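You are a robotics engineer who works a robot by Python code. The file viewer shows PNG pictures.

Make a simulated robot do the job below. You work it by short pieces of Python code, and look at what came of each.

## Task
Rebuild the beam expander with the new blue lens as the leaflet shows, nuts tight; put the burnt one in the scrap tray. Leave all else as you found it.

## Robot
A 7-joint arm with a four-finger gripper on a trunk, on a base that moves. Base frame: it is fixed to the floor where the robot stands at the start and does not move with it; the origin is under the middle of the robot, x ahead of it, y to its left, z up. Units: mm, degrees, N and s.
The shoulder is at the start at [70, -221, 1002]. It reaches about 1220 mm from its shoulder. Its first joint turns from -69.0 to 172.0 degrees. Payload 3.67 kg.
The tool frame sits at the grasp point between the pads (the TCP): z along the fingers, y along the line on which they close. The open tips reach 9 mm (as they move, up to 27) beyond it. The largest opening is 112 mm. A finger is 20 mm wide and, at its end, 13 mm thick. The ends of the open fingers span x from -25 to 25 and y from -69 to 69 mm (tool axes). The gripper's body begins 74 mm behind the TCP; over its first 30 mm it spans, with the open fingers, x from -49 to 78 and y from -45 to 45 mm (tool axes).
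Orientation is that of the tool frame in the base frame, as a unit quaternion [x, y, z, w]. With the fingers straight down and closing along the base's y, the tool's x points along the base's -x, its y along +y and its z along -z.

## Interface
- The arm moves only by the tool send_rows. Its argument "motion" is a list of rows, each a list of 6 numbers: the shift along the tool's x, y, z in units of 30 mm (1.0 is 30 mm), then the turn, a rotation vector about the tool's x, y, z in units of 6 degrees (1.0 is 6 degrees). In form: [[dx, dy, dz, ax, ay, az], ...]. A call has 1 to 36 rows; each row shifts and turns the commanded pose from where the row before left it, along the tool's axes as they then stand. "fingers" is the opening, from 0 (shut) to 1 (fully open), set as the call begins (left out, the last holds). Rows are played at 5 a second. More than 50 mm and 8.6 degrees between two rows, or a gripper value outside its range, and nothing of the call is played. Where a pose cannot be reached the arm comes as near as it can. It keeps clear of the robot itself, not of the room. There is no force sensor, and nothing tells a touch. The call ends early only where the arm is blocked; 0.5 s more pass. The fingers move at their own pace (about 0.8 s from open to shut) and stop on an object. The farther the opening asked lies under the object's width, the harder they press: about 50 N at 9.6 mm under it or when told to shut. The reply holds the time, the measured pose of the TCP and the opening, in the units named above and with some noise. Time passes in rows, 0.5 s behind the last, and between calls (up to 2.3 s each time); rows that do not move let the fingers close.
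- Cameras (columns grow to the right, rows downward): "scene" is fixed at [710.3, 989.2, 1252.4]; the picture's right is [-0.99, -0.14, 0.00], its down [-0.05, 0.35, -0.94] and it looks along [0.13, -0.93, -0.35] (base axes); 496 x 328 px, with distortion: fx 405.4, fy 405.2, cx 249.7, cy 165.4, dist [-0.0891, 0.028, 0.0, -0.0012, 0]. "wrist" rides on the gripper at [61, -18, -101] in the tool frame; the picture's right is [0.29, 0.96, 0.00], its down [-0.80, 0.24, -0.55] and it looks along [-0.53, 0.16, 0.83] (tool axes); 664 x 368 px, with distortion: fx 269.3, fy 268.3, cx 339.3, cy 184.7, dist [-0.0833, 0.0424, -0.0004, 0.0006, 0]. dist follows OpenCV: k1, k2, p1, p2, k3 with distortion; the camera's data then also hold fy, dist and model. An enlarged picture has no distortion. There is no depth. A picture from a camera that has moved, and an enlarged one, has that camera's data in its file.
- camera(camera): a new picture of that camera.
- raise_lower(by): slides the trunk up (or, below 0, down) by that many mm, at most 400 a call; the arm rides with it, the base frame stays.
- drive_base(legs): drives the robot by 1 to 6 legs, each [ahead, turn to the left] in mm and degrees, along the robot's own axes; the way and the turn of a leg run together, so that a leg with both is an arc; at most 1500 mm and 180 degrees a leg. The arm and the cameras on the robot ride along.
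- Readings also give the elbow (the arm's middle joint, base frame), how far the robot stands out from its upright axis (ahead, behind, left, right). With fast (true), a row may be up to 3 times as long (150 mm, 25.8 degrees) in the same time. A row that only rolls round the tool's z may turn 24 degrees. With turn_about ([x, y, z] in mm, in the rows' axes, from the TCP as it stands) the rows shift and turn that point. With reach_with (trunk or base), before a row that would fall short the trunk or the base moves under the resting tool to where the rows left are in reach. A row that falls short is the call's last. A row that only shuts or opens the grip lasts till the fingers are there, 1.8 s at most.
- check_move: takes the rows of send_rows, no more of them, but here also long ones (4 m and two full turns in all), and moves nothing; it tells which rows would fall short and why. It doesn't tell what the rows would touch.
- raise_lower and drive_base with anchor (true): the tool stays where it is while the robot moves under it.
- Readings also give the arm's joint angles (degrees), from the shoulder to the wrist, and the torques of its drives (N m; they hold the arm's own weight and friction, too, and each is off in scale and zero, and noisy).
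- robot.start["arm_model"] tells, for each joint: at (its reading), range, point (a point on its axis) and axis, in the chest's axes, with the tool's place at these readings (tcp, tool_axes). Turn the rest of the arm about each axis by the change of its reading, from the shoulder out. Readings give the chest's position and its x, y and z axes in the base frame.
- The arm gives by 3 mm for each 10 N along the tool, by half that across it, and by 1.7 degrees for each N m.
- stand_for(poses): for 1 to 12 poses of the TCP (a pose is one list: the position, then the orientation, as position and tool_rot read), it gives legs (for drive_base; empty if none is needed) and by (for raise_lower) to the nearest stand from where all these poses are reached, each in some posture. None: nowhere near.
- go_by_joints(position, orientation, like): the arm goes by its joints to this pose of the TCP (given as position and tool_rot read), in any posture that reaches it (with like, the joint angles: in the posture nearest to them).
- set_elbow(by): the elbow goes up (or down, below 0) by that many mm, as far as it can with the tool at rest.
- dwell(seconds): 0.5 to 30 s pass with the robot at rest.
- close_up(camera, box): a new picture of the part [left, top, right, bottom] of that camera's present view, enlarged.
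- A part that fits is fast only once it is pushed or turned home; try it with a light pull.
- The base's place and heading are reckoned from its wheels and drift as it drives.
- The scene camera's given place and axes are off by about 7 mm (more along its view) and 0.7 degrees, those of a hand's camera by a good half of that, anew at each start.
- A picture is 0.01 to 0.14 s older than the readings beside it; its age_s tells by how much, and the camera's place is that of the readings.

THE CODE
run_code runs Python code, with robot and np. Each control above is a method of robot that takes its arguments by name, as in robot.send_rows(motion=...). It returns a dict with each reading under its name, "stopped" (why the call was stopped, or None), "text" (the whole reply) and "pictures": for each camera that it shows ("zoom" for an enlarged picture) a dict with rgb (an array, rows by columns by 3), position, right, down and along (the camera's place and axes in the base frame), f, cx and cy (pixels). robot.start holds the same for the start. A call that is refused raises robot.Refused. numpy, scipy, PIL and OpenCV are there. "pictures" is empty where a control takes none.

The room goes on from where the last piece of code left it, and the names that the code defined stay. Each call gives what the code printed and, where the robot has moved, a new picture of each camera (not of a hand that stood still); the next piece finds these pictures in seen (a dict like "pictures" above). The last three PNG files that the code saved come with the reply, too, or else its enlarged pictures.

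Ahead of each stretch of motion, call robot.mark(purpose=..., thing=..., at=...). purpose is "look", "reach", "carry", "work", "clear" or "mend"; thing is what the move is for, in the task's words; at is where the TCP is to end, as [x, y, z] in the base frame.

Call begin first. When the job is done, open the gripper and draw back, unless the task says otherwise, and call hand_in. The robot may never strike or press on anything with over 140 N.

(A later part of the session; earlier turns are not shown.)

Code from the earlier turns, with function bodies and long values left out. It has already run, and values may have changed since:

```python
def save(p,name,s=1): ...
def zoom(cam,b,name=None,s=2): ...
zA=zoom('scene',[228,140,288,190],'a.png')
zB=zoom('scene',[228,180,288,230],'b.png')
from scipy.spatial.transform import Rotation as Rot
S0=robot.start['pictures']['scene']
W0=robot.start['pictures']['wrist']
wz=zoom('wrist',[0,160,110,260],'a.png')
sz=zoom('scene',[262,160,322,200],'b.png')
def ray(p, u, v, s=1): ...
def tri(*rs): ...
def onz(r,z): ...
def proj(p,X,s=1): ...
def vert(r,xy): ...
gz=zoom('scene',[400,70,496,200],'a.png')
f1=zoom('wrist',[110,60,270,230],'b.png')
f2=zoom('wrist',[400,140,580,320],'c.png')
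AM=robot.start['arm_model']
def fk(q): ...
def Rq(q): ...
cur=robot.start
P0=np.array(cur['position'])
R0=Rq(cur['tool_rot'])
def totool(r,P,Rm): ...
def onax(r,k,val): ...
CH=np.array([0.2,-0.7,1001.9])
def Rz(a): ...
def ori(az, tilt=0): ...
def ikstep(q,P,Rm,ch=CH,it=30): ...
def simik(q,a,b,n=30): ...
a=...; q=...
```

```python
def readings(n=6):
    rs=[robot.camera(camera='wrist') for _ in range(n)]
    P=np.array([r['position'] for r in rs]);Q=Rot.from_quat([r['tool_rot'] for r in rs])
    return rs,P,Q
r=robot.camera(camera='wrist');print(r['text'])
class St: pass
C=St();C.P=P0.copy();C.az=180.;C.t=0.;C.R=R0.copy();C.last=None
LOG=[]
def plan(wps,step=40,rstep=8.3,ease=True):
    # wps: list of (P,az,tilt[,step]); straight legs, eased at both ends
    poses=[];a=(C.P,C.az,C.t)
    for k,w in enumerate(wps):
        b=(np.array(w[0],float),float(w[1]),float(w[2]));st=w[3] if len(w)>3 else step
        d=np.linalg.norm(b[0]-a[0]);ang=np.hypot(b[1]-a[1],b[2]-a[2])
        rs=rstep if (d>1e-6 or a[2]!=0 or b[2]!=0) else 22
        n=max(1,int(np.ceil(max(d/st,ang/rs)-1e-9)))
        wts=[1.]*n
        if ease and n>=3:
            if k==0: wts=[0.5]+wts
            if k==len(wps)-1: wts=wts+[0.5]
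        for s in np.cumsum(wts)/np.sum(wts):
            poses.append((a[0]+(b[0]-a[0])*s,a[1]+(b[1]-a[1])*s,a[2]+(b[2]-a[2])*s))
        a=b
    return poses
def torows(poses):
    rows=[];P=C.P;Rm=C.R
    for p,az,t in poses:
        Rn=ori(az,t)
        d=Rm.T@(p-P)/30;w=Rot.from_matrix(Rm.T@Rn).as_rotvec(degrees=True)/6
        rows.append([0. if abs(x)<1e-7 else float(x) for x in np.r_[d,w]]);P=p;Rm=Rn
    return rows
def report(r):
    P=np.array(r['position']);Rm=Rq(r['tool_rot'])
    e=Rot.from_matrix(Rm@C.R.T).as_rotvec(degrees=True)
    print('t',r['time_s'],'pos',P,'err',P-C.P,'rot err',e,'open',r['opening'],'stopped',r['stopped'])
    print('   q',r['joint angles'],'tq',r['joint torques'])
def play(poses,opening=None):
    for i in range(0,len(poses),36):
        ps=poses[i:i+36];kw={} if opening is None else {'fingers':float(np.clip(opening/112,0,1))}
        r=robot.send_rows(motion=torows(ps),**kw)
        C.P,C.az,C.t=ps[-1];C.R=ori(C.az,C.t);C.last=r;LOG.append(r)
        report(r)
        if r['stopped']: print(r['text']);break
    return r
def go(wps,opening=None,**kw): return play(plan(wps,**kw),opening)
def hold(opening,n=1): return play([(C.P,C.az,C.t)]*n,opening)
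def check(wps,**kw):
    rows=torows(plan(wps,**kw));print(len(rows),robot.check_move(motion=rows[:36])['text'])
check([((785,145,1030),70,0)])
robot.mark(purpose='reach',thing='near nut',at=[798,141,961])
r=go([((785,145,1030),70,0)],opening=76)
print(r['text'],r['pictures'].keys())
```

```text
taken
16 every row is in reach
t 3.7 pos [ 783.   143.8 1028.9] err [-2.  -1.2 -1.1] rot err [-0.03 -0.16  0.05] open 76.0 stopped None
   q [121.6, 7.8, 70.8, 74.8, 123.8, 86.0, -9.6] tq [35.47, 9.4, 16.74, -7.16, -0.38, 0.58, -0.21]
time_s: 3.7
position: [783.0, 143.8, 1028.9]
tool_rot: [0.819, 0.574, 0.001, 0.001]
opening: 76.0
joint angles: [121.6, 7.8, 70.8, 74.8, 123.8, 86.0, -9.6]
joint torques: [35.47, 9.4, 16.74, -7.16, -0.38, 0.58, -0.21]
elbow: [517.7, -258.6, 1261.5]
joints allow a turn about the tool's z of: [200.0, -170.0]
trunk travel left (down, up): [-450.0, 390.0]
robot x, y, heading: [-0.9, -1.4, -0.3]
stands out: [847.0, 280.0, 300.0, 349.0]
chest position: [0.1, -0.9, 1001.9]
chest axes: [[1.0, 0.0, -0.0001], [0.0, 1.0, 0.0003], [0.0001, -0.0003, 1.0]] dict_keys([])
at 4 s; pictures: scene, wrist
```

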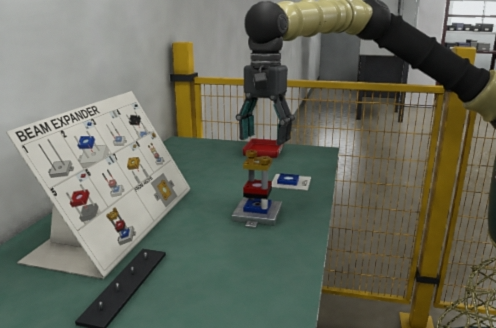

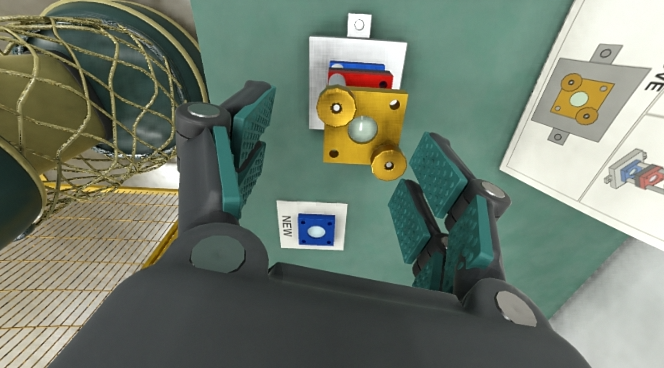

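```python
def wpics(n=8):
    ps=[robot.camera(camera='wrist')['pictures']['wrist'] for _ in range(n)]
    return ps
ps=wpics()
for p in ps: print(p['position'],np.array(p['right'])*1000,np.array(p['along'])*1000)
V1a=zoom('wrist',[305,75,425,190],'a.png');V1b=zoom('wrist',[270,190,360,260],'b.png');V1s=zoom('scene',[225,40,315,150],'c.png')
V1c=zoom('wrist',[300,5,420,135]);V1f=zoom('wrist',[200,70,320,200]);V1g=zoom('wrist',[380,120,500,250])
V1r=C.last
print(V1a['position'],V1b['position'])
```

```text
[ 787.8  207.4 1130.9] [998.4 -55.5  -0. ] [ -30.8 -553.1 -832.5]
[ 787.8  207.4 1130.9] [998.4 -55.5  -0. ] [ -30.8 -553.1 -832.5]
[ 787.8  207.4 1130.9] [998.4 -55.5  -0. ] [ -30.8 -553.1 -832.5]
[ 787.8  207.4 1130.9] [998.4 -55.5  -0. ] [ -30.8 -553.1 -832.5]
[ 787.8  207.4 1130.9] [998.4 -55.5  -0. ] [ -30.8 -553.1 -832.5]
[ 787.8  207.4 1130.9] [998.4 -55.5  -0. ] [ -30.8 -553.1 -832.5]
[ 787.8  207.4 1130.9] [998.4 -55.5  -0. ] [ -30.8 -553.1 -832.5]
[ 787.8  207.4 1130.9] [998.4 -55.5  -0. ] [ -30.8 -553.1 -832.5]
[ 787.8  207.4 1130.9] [ 787.8  207.4 1130.9]
at 4 s; pictures: a.png, b.png, c.png
```

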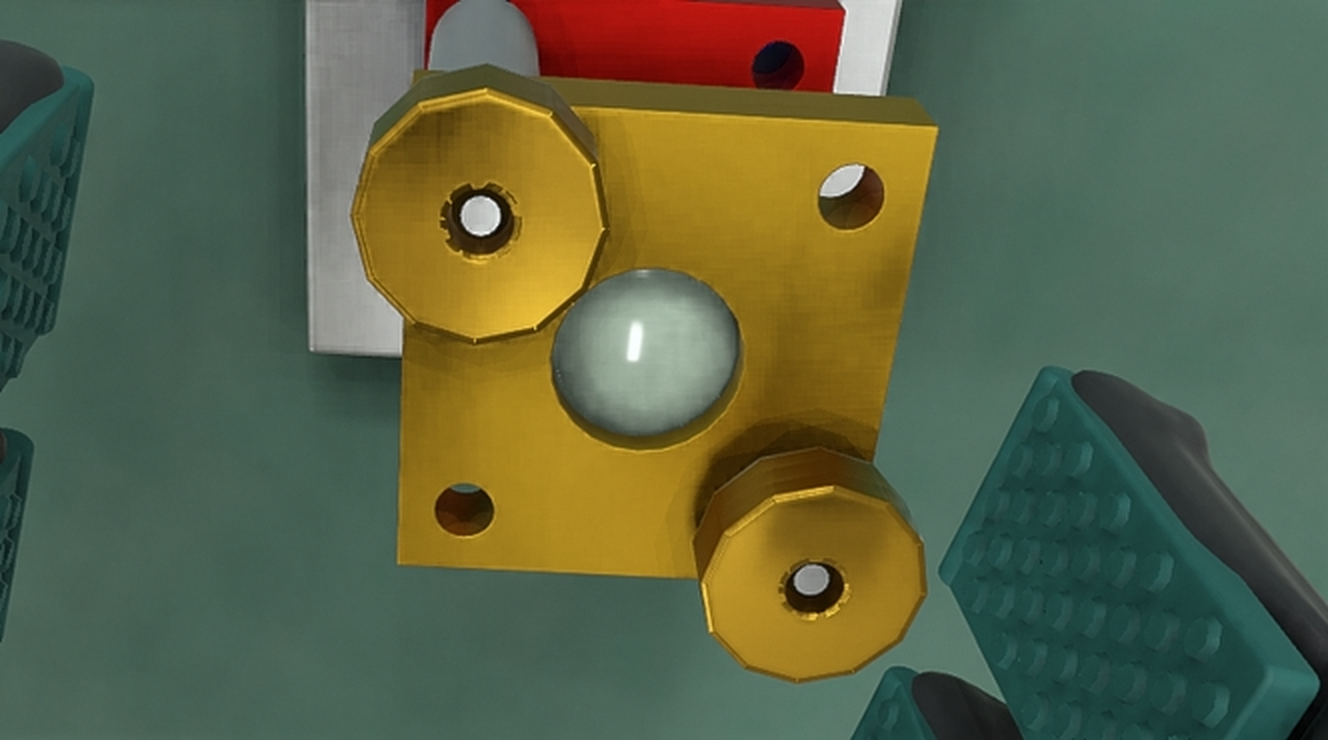

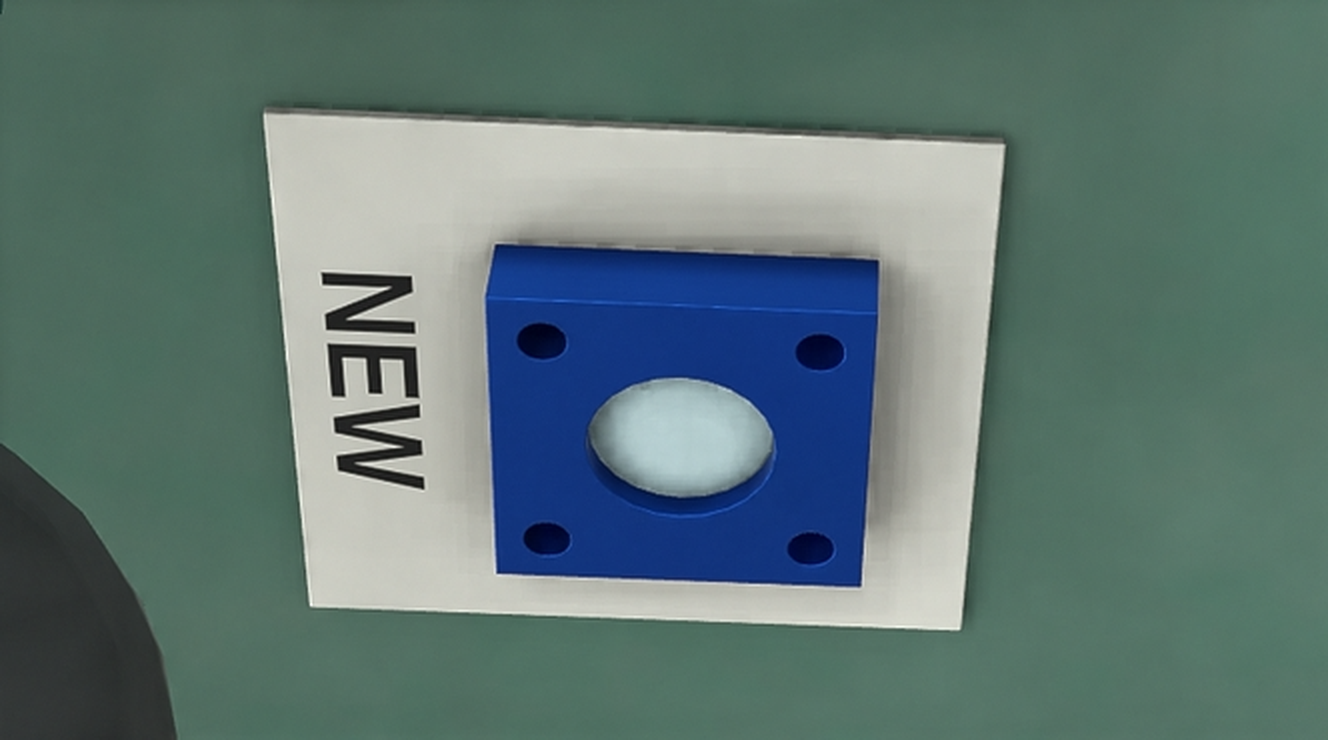

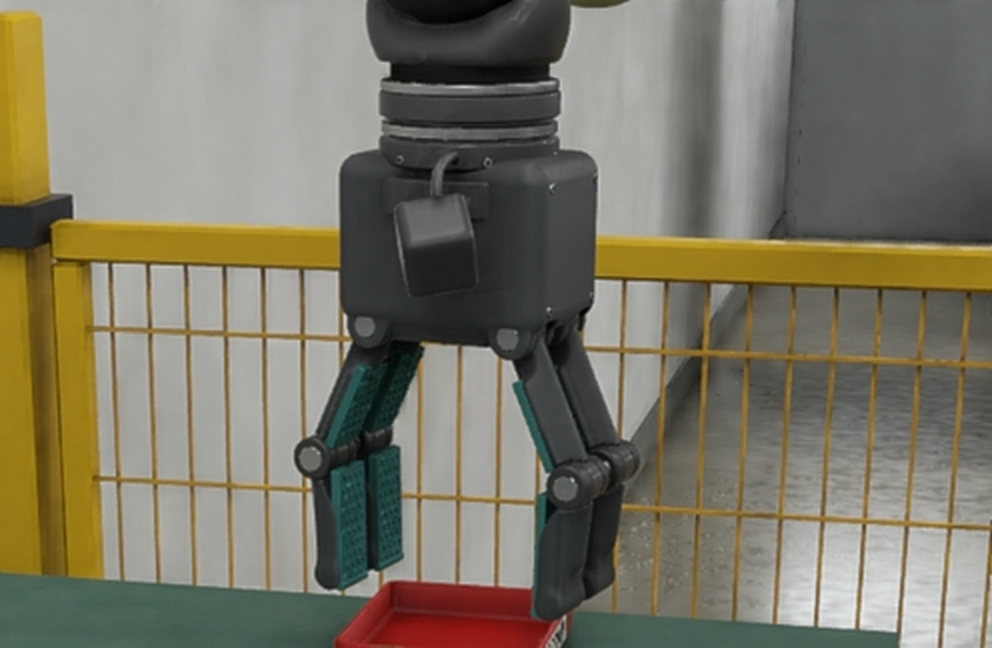

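```python
print(tri(ray(V1a,481,221,2),ray(zA,581,232,2)),tri(ray(V1a,815,589,2),ray(zA,408,146,2)),tri(ray(V1a,851,196,2),ray(zA,354,298,2)))
Pm=np.array(V1r['position']);Rm=Rq(V1r['tool_rot']);print(Rm.T@(V1a['position']-Pm))
r=go([((795,143,1012),-15,0)],opening=58)
```

```text
(array([789.84, 152.19, 953.39]), [7.13, 7.13]) (array([827.35, 101.86, 948.81]), [6.35, 6.35]) (array([831.03, 146.24, 935.57]), [5.94, 5.94])
[  61.47  -16.9  -102.02]
t 6.8 pos [ 794.2  142.3 1012.5] err [-0.8 -0.7  0.5] rot err [ 0.14  0.21 -0.06] open 58.0 stopped None
   q [128.3, 3.5, 56.6, 73.9, 136.4, 77.8, 68.4] tq [35.01, 12.24, 13.84, -8.31, -0.34, 0.62, -0.23]
at 7 s; pictures: scene, wrist
```

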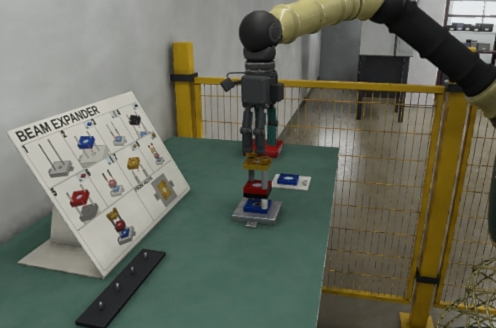

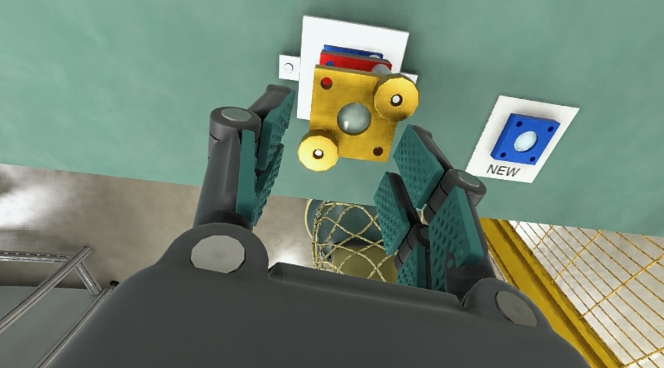

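```python
V2a=zoom('wrist',[292,55,425,178],'a.png');V2b=zoom('wrist',[460,88,590,190],'b.png');V2s=zoom('scene',[215,60,305,180],'c.png')
V2c=zoom('wrist',[272,5,425,135]);V2f=zoom('wrist',[215,75,325,205]);V2g=zoom('wrist',[365,115,475,245])
V2r=C.last
Pm=np.array(V2r['position']);Rm=Rq(V2r['tool_rot']);print(Rm.T@(V2a['position']-Pm),C.R.T@(V2a['position']-C.P),C.R.T@V2a['along']*1000,C.R.T@V2a['right']*1000)
```

```text
[  62.84  -17.89 -100.74] [  62.69  -16.8  -101.  ] [-534.86  157.5   830.2 ] [285.47 958.37   2.  ]
at 7 s; pictures: a.png, b.png, c.png
```

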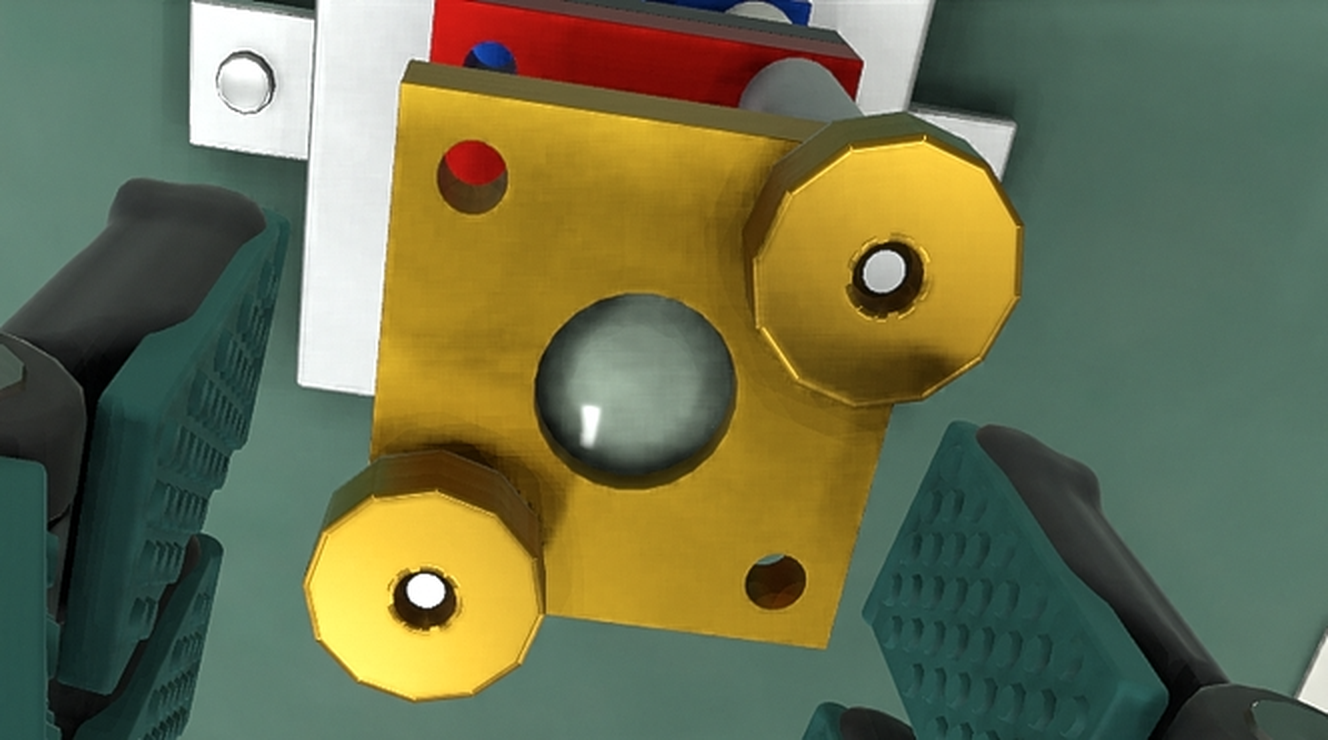

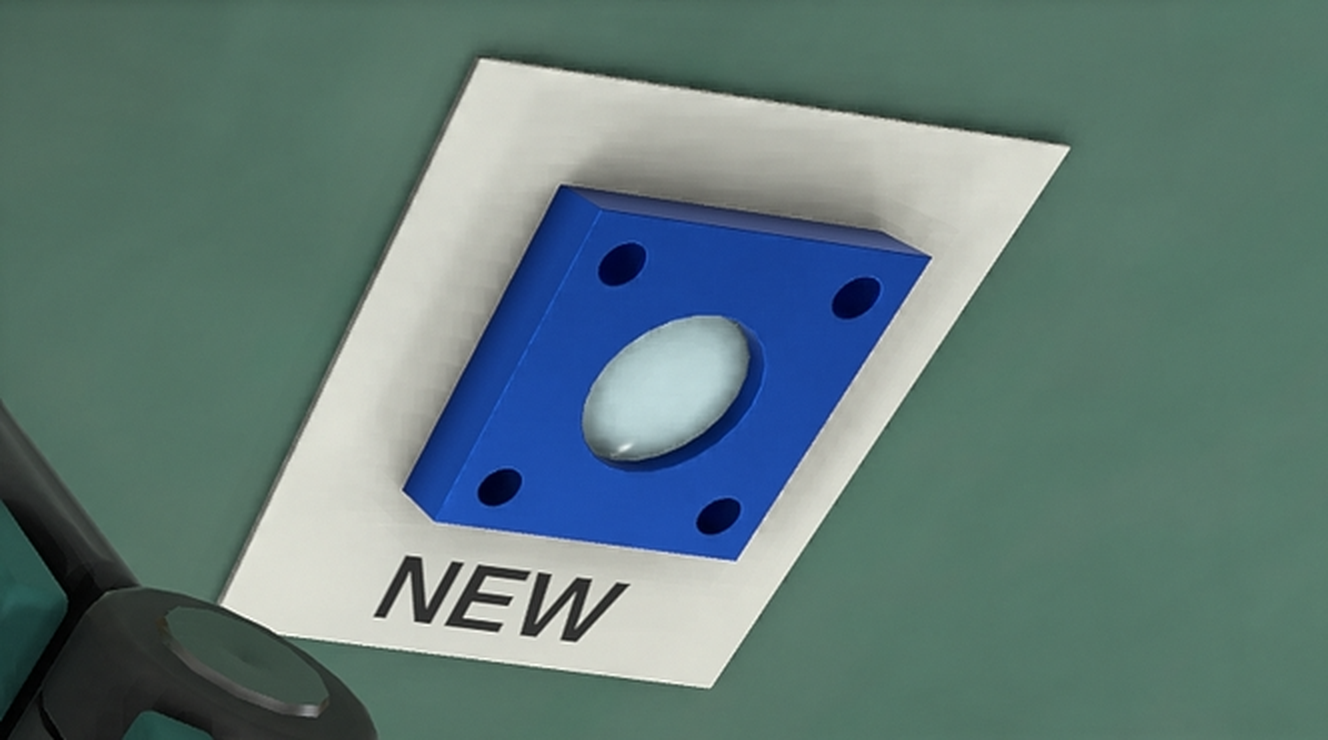

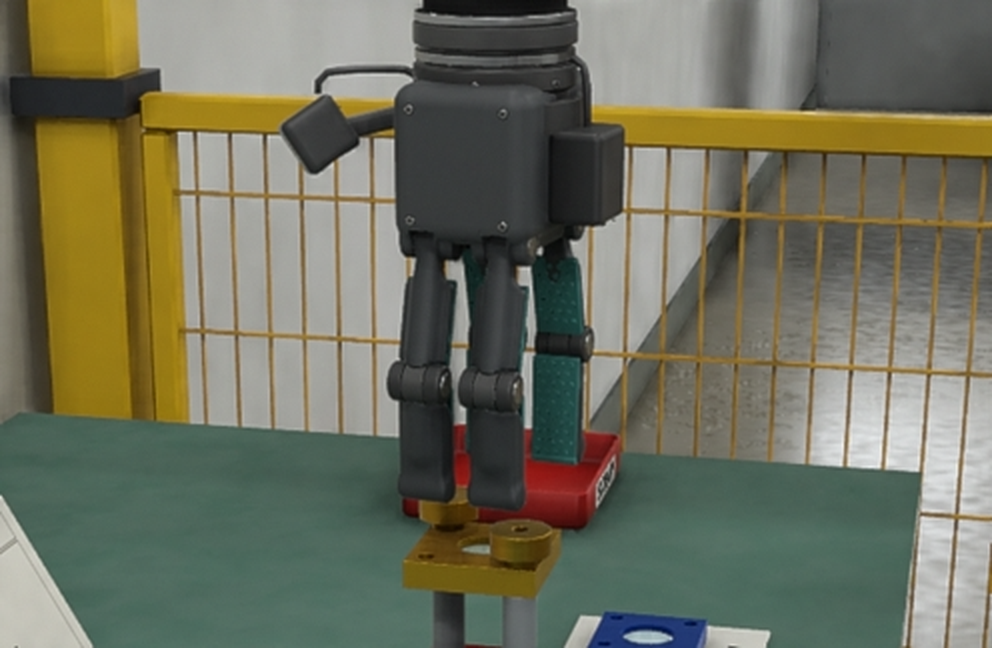

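```python
print(tri(ray(V1a,481,221,2),ray(V2a,425,598,2)),tri(ray(V1a,815,589,2),ray(V2a,888,277,2)),tri(ray(V1a,851,196,2),ray(V2a,472,177,2)),tri(ray(V1a,464,509,2),ray(V2a,775,581,2)))
r=go([((795,144,998),-100,0)],opening=38)
```

```text
(array([782.95, 154.42, 964.3 ]), [0.2, 0.2]) (array([817.91, 110.72, 964.71]), [0.24, 0.24]) (array([822.22, 150.15, 949.38]), [0.25, 0.25]) (array([778.41, 115.13, 949.15]), [0.14, 0.14])
t 9.9 pos [795.1 144.5 997.1] err [ 0.1  0.5 -0.9] rot err [-0.07  0.09  0.34] open 37.9 stopped None
   q [133.1, -1.0, 46.5, 74.6, 146.7, 71.9, 147.4] tq [33.08, 15.06, 10.89, -10.04, -0.13, 0.54, -0.25]
at 10 s; pictures: scene, wrist
```

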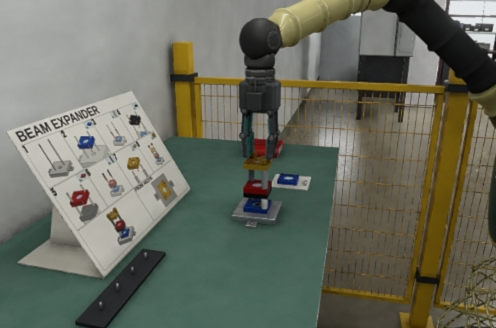

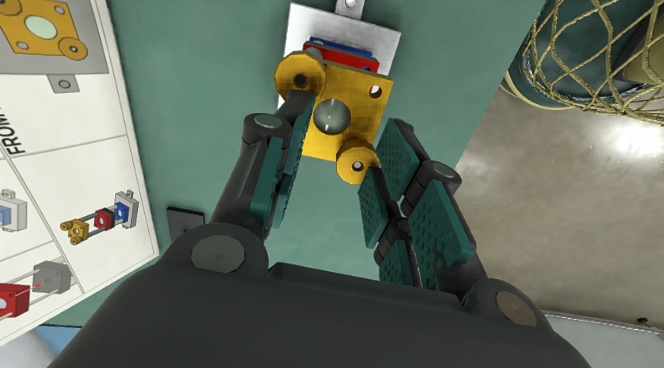

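```python
V3a=zoom('wrist',[268,45,405,190],'a.png');V3b=zoom('wrist',[275,0,415,110],'b.png');V3s=zoom('scene',[230,120,295,185],'c.png')
V3f=zoom('wrist',[255,80,345,200]);V3g=zoom('wrist',[345,105,440,215])
V3r=C.last
```

```text
at 10 s; pictures: a.png, b.png, c.png
```

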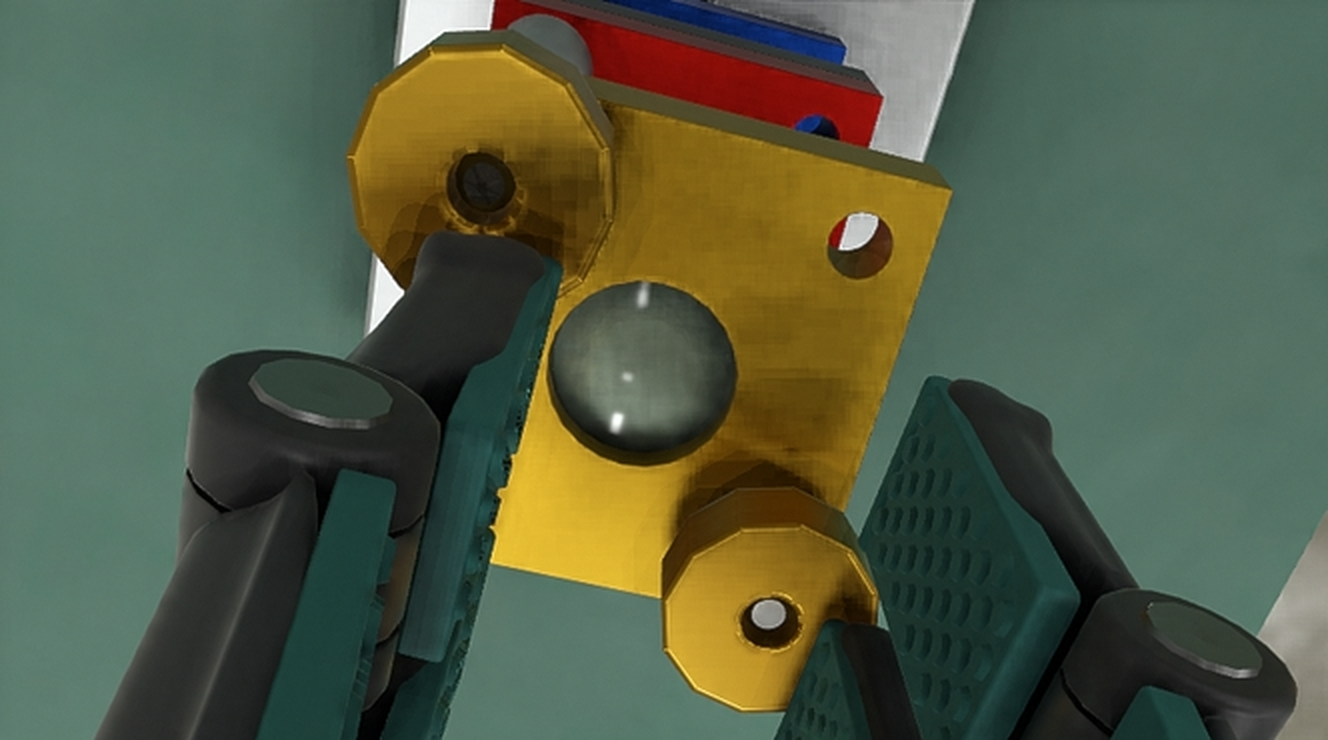

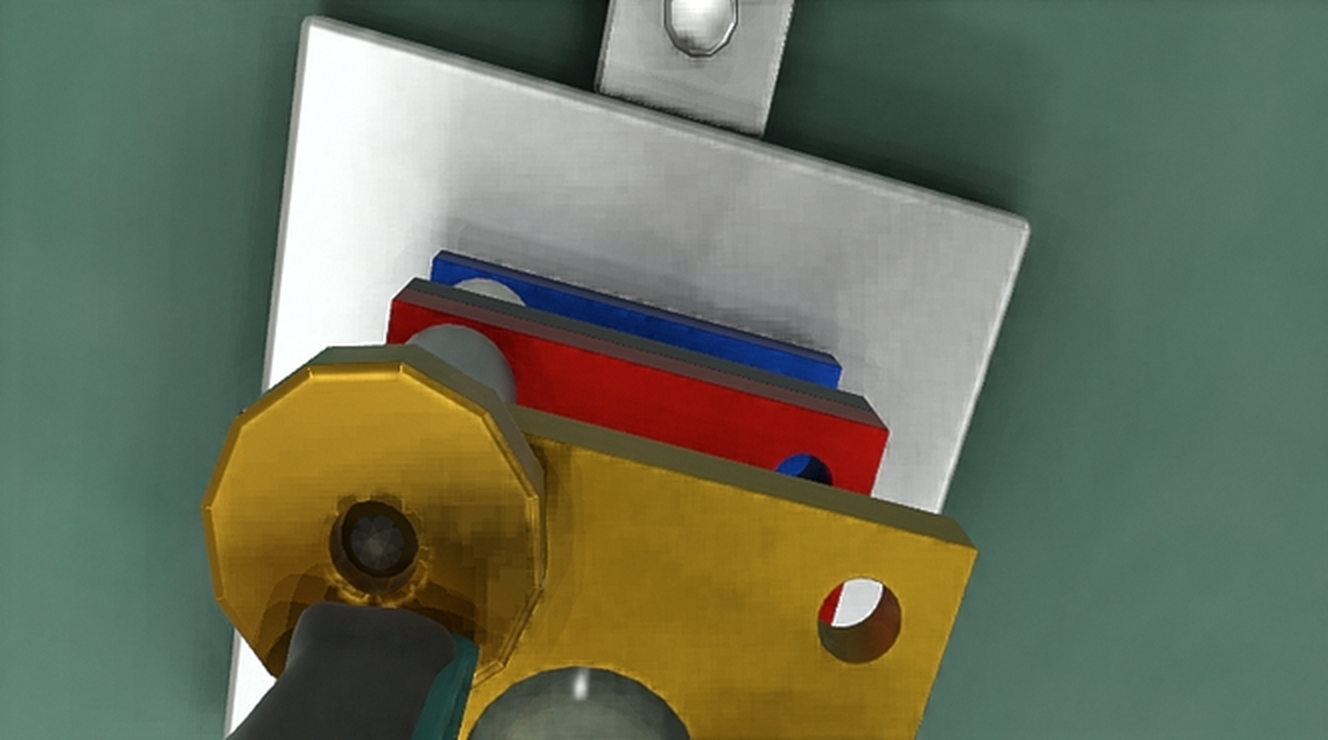

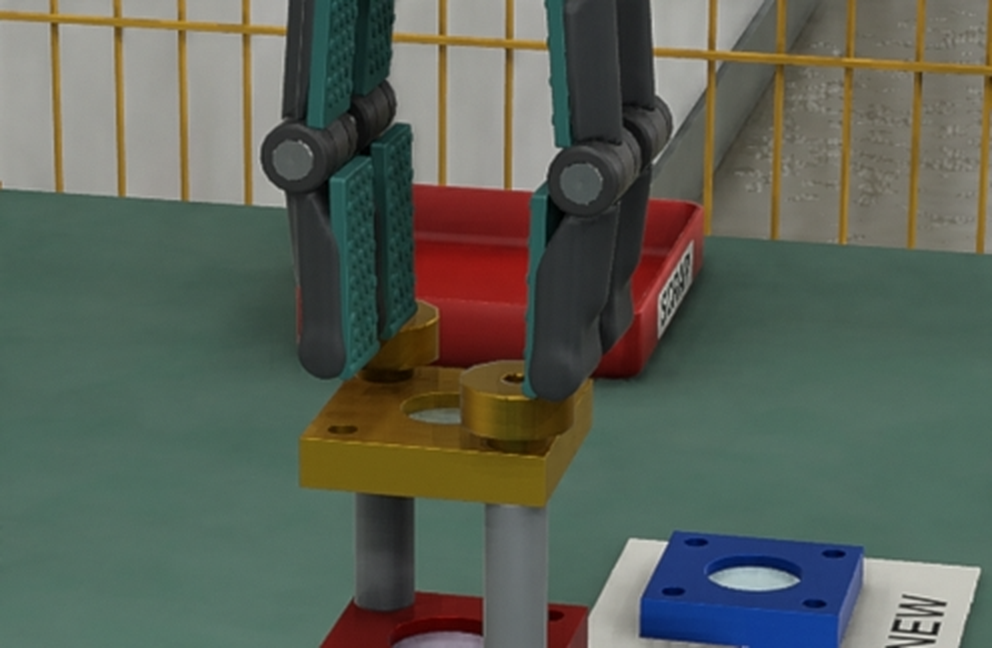

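```python
from scipy.optimize import least_squares
def camR(p): 
    M=np.stack([p['right'],p['down'],p['along']],1);u,s,vt=np.linalg.svd(M);return u@vt
MN_t=np.array([61,-18,-101.])
VIEWS={ # name: (picture for pose, reading, commanded pose)
 0:(W0,robot.start,None),1:(V1a,V1r,(np.array([785,145,1030.]),70,0)),2:(V2a,V2r,(np.array([795,143,1012.]),-15,0)),3:(V3a,V3r,(np.array([795,144,998.]),-100,0))}
Ms=[]
for k,(p,rd,c) in VIEWS.items():
    Rc=R0 if c is None else ori(c[1],c[2]);Pc=P0 if c is None else c[0]
    Ms.append(Rc.T@camR(p));print(k,'cam-derived TCP - cmd',p['position']-Rc@MN_t-Pc,'reading - cmd',np.array(rd['position'])-Pc,Rot.from_matrix(Ms[-1]@Ms[0].T).as_rotvec(degrees=True))
MN_R=Rot.from_matrix(np.array(Ms)).mean().as_matrix()
OBS=[] # (view,pic,point spec,u,v,sigma px)
def add(view,pic,items,sg=2.):
    for spec,u,v in items: OBS.append((view,pic,spec,u,v,sg))
c_=lambda a,b,z:('c',a,b,z); h_=lambda a,b,z:('h',a,b,z); B_=lambda a,b,z:('B',a,b,z); nc=lambda a,b,z:('nc',a,b,z); nh=lambda a,b:('nh',a,b,'nt'); F_=lambda x,s,o:('F',x,s,o)
add(1,V1a,[(c_(1,1,'yt'),938,128),(c_(-1,-1,'yt'),398,564),(h_(1,1,'yt'),851,196),(h_(-1,-1,'yt'),464,509),(('N',),481,221),(('Fn',),815,589),(c_(1,1,'yb'),918,98)])
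add(2,V2a,[(c_(1,1,'yt'),401,82),(c_(-1,-1,'yt'),826,648),(h_(1,1,'yt'),472,177),(h_(-1,-1,'yt'),775,581),(('N',),425,598),(('Fn',),888,277),(c_(1,1,'yb'),410,61)])
add(3,V3a,[(c_(-1,-1,'yt'),952,190),(h_(-1,-1,'yt'),860,245),(('N',),771,622),(('Fn',),483,190)])
add(3,V3b,[(B_(1,-1,'bb'),305,17),(B_(-1,-1,'bb'),1030,225),(c_(1,-1,'rt'),392,299),(c_(-1,-1,'rt'),888,430),(c_(1,-1,'kb'),413,278),(c_(-1,-1,'kb'),864,396),(c_(-1,-1,'bt'),841,369),(c_(1,-1,'bb'),441,251),(c_(-1,-1,'bb'),833,355)],4)
add('s',zA,[(c_(1,1,'yt'),299,309),(c_(-1,1,'yt'),618,333),(c_(-1,-1,'yt'),680,233),(h_(1,1,'yt'),354,298),(('N',),581,232),(('Fn',),408,146),(c_(1,1,'yb'),299,374),(c_(-1,1,'yb'),617,399)])
add('s',zB,[(c_(1,1,'rt'),303,99),(c_(-1,1,'rt'),614,125),(c_(-1,-1,'rt'),674,11),(c_(1,1,'kt'),303,161),(c_(-1,1,'kt'),613,190),(c_(1,1,'kb'),303,221),(c_(-1,1,'kb'),612,250),(c_(1,1,'bt'),305,351),(c_(-1,1,'bt'),611,379),(c_(-1,-1,'bt'),671,256),(c_(1,1,'bb'),306,410),(c_(-1,1,'bb'),610,440),(B_(1,1,'bb'),155,455),(B_(-1,1,'bb'),710,516),(B_(-1,-1,'bb'),805,281),(B_(1,-1,'bb'),299,231),(B_(-1,1,'T'),708,589),(B_(1,1,'T'),158,527)],3)
add(0,wz,[(nh(-1,-1),45,346),(nh(-1,1),285,407),(nh(1,1),321,540),(nh(1,-1),96,485),(nc(-1,1,'nt'),326,391),(nc(1,1,'nt'),372,574),(nc(-1,1,'nb'),378,354),(nc(1,1,'nb'),420,535)])
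add('s',sz,[(nh(-1,-1),566,251),(nh(-1,1),535,331),(nh(1,1),306,312),(nh(1,-1),343,232),(nc(-1,1,'nt'),574,351),(nc(1,1,'nt'),253,324),(nc(1,-1,'nt'),307,214),(nc(-1,-1,'nt'),615,240),(nc(-1,1,'nb'),573,414),(nc(1,1,'nb'),252,386)])
add(1,V1b,[(nh(-1,1),541,341),(nh(1,1),820,352),(nh(-1,-1),547,539),(nh(1,-1),810,548),(nc(-1,1,'nt'),486,297),(nc(1,1,'nt'),877,313),(nc(-1,-1,'nt'),497,573),(nc(1,-1,'nt'),861,586),(nc(-1,1,'nb'),496,245),(nc(1,1,'nb'),879,261)])
add(2,V2b,[(nh(1,1),622,264),(nh(1,-1),856,298),(nh(-1,1),499,487),(nh(-1,-1),718,516),(nc(1,1,'nt'),601,208),(nc(1,-1,'nt'),932,258),(nc(-1,1,'nt'),437,521),(nc(-1,-1,'nt'),736,560),(nc(1,1,'nb'),562,185),(nc(-1,1,'nb'),403,490)])
add(0,f1,[(F_(1,-1,112),829,108),(F_(2,-1,112),819,292),(F_(3,-1,112),811,372),(F_(4,-1,112),805,518)],5)
add(0,f2,[(F_(1,1,112),555,55),(F_(2,1,112),475,184),(F_(3,1,112),434,245),(F_(4,1,112),371,350)],5)
add(1,V1a,[(F_(1,1,76),1040,370),(F_(2,1,76),940,576),(F_(3,1,76),886,668),(F_(1,-1,76),92,85),(F_(2,-1,76),54,332),(F_(3,-1,76),32,440)],5)
add(2,V2a,[(F_(1,1,58),950,424),(F_(2,1,58),863,613),(F_(3,1,58),815,705),(F_(1,-1,58),288,224),(F_(2,-1,58),247,447),(F_(3,-1,58),221,543)],5)
add(3,V3a,[(F_(1,1,38),925,378),(F_(3,1,38),824,622),(F_(1,-1,38),560,265)],5)
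add(('s',3),V3s,[(F_(4,-1,38),347,377),(F_(3,-1,38),379,349),(F_(2,-1,38),386,341),(F_(1,-1,38),416,312),(F_(4,1,38),524,394)],4)
PAR=dict(cx=812,cy=123,psi=-5.5,w=28,h=20,W=50,T=800,bb=815,th=12,kb=853,yb=924,nut=952,Nx=794,Ny=146,Fx=830,Fy=102,nx=752,ny=-100,npsi=-5,nb=801,z112=9,z76=20,z58=23,z38=25,fo=24.5,fi=5.5,fy=0)
def rv(x): return Rot.from_rotvec(x,degrees=True).as_matrix()
def point(spec,g,tool):
    z={'T':g['T'],'bb':g['bb'],'bt':g['bb']+g['th'],'kb':g['kb'],'kt':g['kb']+g['th'],'rt':g['kb']+2*g['th'],'yb':g['yb'],'yt':g['yb']+g['th'],'nb':g['nb'],'nt':g['nb']+g['th']}
    k=spec[0]
    if k in('c','h','B'):
        s={'c':g['w'],'h':g['h'],'B':g['W']}[k];return Rz(g['psi'])@np.array([spec[1]*s,spec[2]*s,0])+[g['cx'],g['cy'],z[spec[3]]]
    if k in('nc','nh'):
        s={'nc':g['w'],'nh':g['h']}[k];return Rz(g['npsi'])@np.array([spec[1]*s,spec[2]*s,0])+[g['nx'],g['ny'],z[spec[3]]]
    if k=='N':return np.array([g['Nx'],g['Ny'],g['nut']])
    if k=='Fn':return np.array([g['Fx'],g['Fy'],g['nut']])
    if k=='F':
        x=[0,g['fo'],g['fi'],-g['fi'],-g['fo']][spec[1]];return tool[0]+tool[1]@np.array([x,spec[2]*(spec[3]/2+g['fy']),g['z%d'%spec[3]]])
    if k=='X': return np.array([g[spec[1]+'x'],g[spec[1]+'y'],g[spec[2]] if spec[2] in g else z[spec[2]]])
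def unpack(x):
    ks=list(PAR);g=dict(zip(ks,x[:len(ks)]));i=len(ks)
    m=x[i:i+6];s=x[i+6:i+12];off=x[i+12:i+15];tv=x[i+15:].reshape(-1,6)
    tools={}
    for j,(k,(p,rd,c)) in enumerate(VIEWS.items()):
        Rc=R0 if c is None else ori(c[1],c[2]);Pc=P0 if c is None else c[0]
        tools[k]=(Pc+tv[j,:3],rv(tv[j,3:])@Rc)
    return g,m,s,off,tv,tools
SR=camR(S0)
def pin(pic,Pc,Rc,X):
    c=Rc.T@(X-Pc);return (np.array([c[0]/c[2]*pic['f']+pic['cx'],c[1]/c[2]*pic['f']+pic['cy']])+0.5)*2-0.5
def resid(x,verbose=False):
    g,m,s,off,tv,tools=unpack(x);res=[]
    Mt=MN_t+m[:3];MR=rv(m[3:])@MN_R;Sp=S0['position']+s[:3];Sr=rv(s[3:])@SR
    for view,pic,spec,u,v,sg in OBS:
        if view=='s': tool=None;Pc,Rc=Sp,Sr
        elif isinstance(view,tuple): tool=tools[view[1]];Pc,Rc=Sp,Sr
        else: tool=tools[view];Pc,Rc=tool[0]+tool[1]@Mt,tool[1]@MR
        e=pin(pic,Pc,Rc,point(spec,g,tool))-[u,v];res+=list(e/sg)
        if verbose and np.linalg.norm(e)>2*sg: print(view,spec,e)
    for j,(k,(p,rd,c)) in enumerate(VIEWS.items()):
        P,Rm=tools[k]
        res+=list((P-rd['position'])/0.8)+list(Rot.from_matrix(Rm@Rq(rd['tool_rot']).T).as_rotvec(degrees=True)/0.2)
        res+=list((P+Rm@MN_t-p['position'])/0.9)+list(Rot.from_matrix(Rm@MN_R@camR(p).T).as_rotvec(degrees=True)/0.2)
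        if c is not None: res+=list((tv[j,:3]-off)/0.6)+list(tv[j,3:]/0.15)
    res+=list(m[:3]/4)+list(m[3:]/0.4)+list(s[:3]/8)+list(s[3:]/0.7)+list(off/0.8)+[(g['z112']-8.5)/0.7,(g['fo']-24.5)/0.5,(g['fi']-5.5)/0.5,g['fy']/0.7]
    return np.array(res)
def solve(verbose=True):
    global G,MT,MR_,SP,SR_,TOOLS,OFF
    x0=np.r_[list(PAR.values()),np.zeros(15+6*len(VIEWS))]
    o=least_squares(resid,x0,loss='soft_l1');G,m,s,OFF,tv,TOOLS=unpack(o.x)
    sd=np.sqrt(np.diag(np.linalg.pinv(o.jac.T@o.jac)))
    MT=MN_t+m[:3];MR_=rv(m[3:])@MN_R;SP=S0['position']+s[:3];SR_=rv(s[3:])@SR
    if verbose:
        resid(o.x,True);print('rms',np.sqrt(np.mean(o.fun**2)))
        print({k:(round(float(v),2),round(float(e),2)) for (k,v),e in zip(G.items(),sd)});print('mount',m,sd[len(PAR):len(PAR)+6],'scene',s,'off',OFF);print(tv)
    PAR.update(G)
solve()
```

```text
0 cam-derived TCP - cmd [ 0.9 -2.   0.2] reading - cmd [0. 0. 0.] [0. 0. 0.]
1 cam-derived TCP - cmd [-1.15 -1.08 -0.1 ] reading - cmd [-2.  -1.2 -1.1] [-0.01 -0.1  -0.06]
2 cam-derived TCP - cmd [ 1.32 -1.6   0.  ] reading - cmd [-0.8 -0.7  0.5] [ 0.03 -0.37  0.17]
3 cam-derived TCP - cmd [ 1.47 -0.4  -0.6 ] reading - cmd [ 0.1  0.5 -0.9] [-0.08 -0.11 -0.35]
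rms 0.48081787349387145
{'cx': (800.46, 0.44), 'cy': (133.11, 0.39), 'psi': (-6.28, 0.17), 'w': (27.85, 0.13), 'h': (20.01, 0.1), 'W': (49.49, 0.29), 'T': (820.38, 1.43), 'bb': (835.21, 1.35), 'th': (11.67, 0.14), 'kb': (872.54, 1.22), 'yb': (941.21, 1.04), 'nut': (967.93, 1.0), 'Nx': (782.84, 0.44), 'Ny': (155.2, 0.4), 'Fx': (818.17, 0.48), 'Fy': (110.98, 0.44), 'nx': (736.53, 0.8), 'ny': (-81.57, 1.16), 'npsi': (-6.31, 0.18), 'nb': (821.49, 1.46), 'z112': (8.57, 0.7), 'z76': (21.6, 0.91), 'z58': (24.84, 0.96), 'z38': (27.24, 1.03), 'fo': (24.6, 0.21), 'fi': (5.08, 0.17), 'fy': (0.19, 0.22)}
mount [ 2.02 -1.24 -5.   -0.22 -0.21 -0.06] [0.4  0.3  0.95 0.09 0.09 0.13] scene [-5.89  6.73 -3.19 -1.15 -0.41 -0.67] off [-0.08 -0.4  -0.27]
[[ 0.4  -1.01  0.13  0.01  0.06  0.01]
 [-1.35 -1.37 -0.51 -0.03 -0.01  0.04]
 [ 0.18 -0.51  0.08  0.09  0.14 -0.14]
 [ 0.22  0.18 -0.5  -0.03  0.1   0.19]]
at 10 s; pictures: none, as the robot has not moved
```

```python
N=np.array([G['Nx'],G['Ny']])-OFF[:2];F=np.array([G['Fx'],G['Fy']])-OFF[:2]
print(N,F)
ZN=983.
robot.mark(purpose='reach',thing='near nut',at=[N[0],N[1],ZN])
r=go([((*N,1000),-108,0,7),((*N,1000),-108,0),((*N,ZN),-108,0,7)],opening=36,ease=False)
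def wcam(P=None,Rm=None):
    P=C.P+OFF if P is None else P;Rm=C.R if Rm is None else Rm
    return P+Rm@MT,Rm@MR_
def fixw(p,P=None,Rm=None):
    q=dict(p);Pc,Rc=wcam(P,Rm);q.update(position=Pc,right=Rc[:,0],down=Rc[:,1],along=Rc[:,2]);return q
def fixs(p):
    q=dict(p);q.update(position=SP,right=SR_[:,0],down=SR_[:,1],along=SR_[:,2]);return q
a=fixw(zoom('wrist',[270,90,420,230],'a.png'));b=fixs(zoom('scene',[230,120,295,185],'b.png'))
print(proj(a,[*(N+OFF[:2]),968],2))
```

```text
[782.91 155.6 ] [818.25 111.38]
t 11.6 pos [782.8 156.1 981.2] err [-0.11  0.5  -1.8 ] rot err [-0.07  0.09  0.27] open 35.9 stopped None
   q [133.8, -2.3, 45.1, 76.4, 148.5, 69.5, 155.8] tq [33.51, 16.82, 10.06, -10.27, -0.34, 0.58, -0.26]
[[632.21 371.72]]
at 12 s; pictures: scene, wrist, a.png, b.png
```

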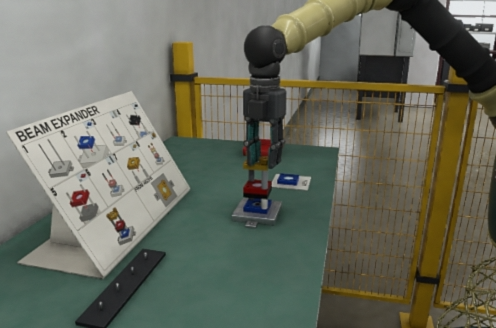

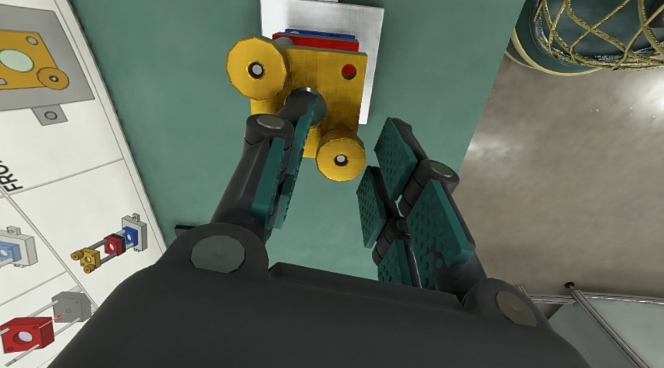

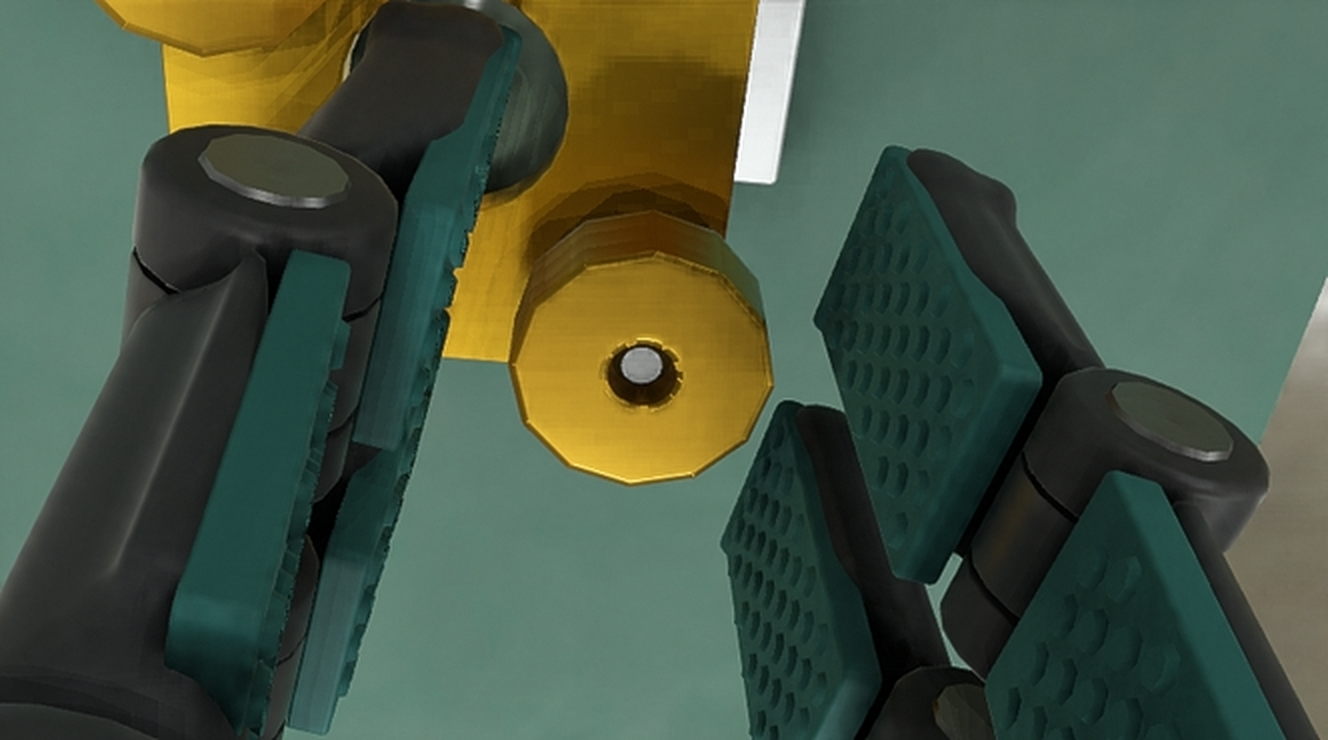

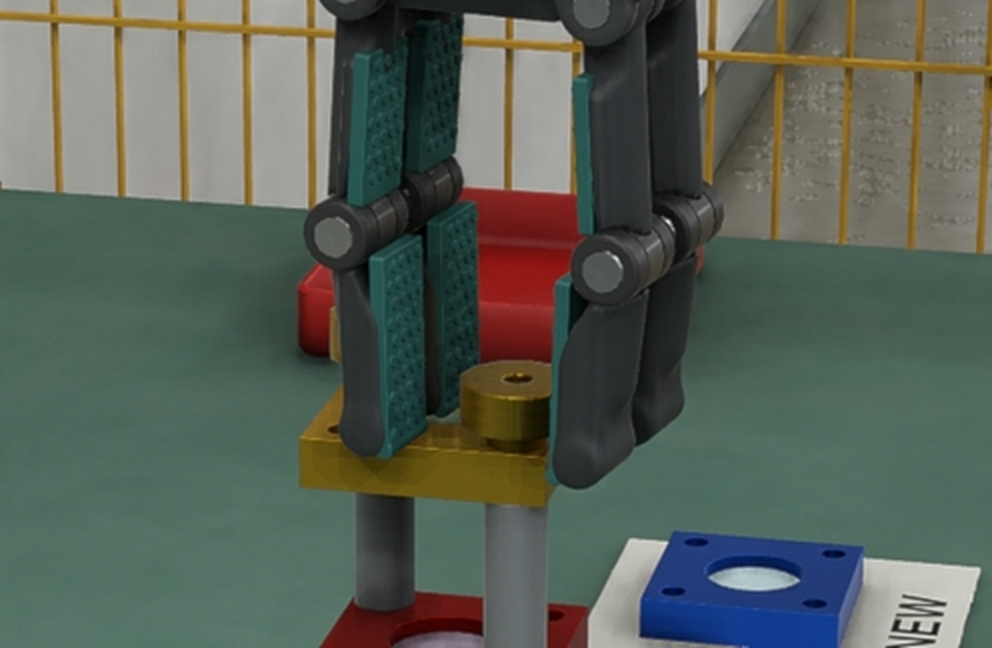

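```python
def roll(az,step=21,first=None):
    # pure roll about the vertical tool axis, eased
    d=az-C.az;n=max(1,int(np.ceil(abs(d)/step)));w=[1.]*n
    if n>=3: w=[0.5]+w+[0.5]
    return [(C.P,C.az+d*s,0) for s in np.cumsum(w)/np.sum(w)]
robot.mark(purpose='work',thing='near nut: unscrew',at=[N[0],N[1],ZN])
r=hold(12)
a=fixw(zoom('wrist',[270,90,420,230],'a.png'))
r=play(roll(-70,step=10))
b=fixw(zoom('wrist',[270,90,420,230],'b.png'))
print(r['text'])
```

```text
t 12.2 pos [783.3 155.2 981.2] err [ 0.39 -0.4  -1.8 ] rot err [0.19 0.13 0.43] open 22.2 stopped None
   q [133.8, -2.3, 45.1, 76.5, 148.5, 69.5, 155.7] tq [32.11, 17.1, 10.36, -10.78, -0.38, 0.24, -0.25]
t 13.7 pos [783.3 155.5 981.3] err [ 0.39 -0.1  -1.7 ] rot err [-0.25  0.04 -0.21] open 22.1 stopped None
   q [129.9, 1.2, 52.3, 76.5, 139.8, 73.0, 123.3] tq [35.58, 15.57, 12.83, -10.9, -0.97, 0.6, -0.27]
time_s: 13.7
position: [783.3, 155.5, 981.3]
tool_rot: [0.818, -0.575, 0.001, 0.002]
opening: 22.1
joint angles: [129.9, 1.2, 52.3, 76.5, 139.8, 73.0, 123.3]
joint torques: [35.58, 15.57, 12.83, -10.9, -0.97, 0.6, -0.27]
elbow: [483.0, -203.1, 1320.4]
joints allow a turn about the tool's z of: [60.0, -310.0]
trunk travel left (down, up): [-450.0, 390.0]
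robot x, y, heading: [-0.9, -1.4, -0.3]
stands out: [845.0, 280.0, 300.0, 305.0]
chest position: [0.2, -1.0, 1001.8]
chest axes: [[1.0, 0.0, -0.0003], [0.0, 1.0, 0.0001], [0.0003, -0.0001, 1.0]]
at 14 s; pictures: scene, wrist, a.png, b.png
```

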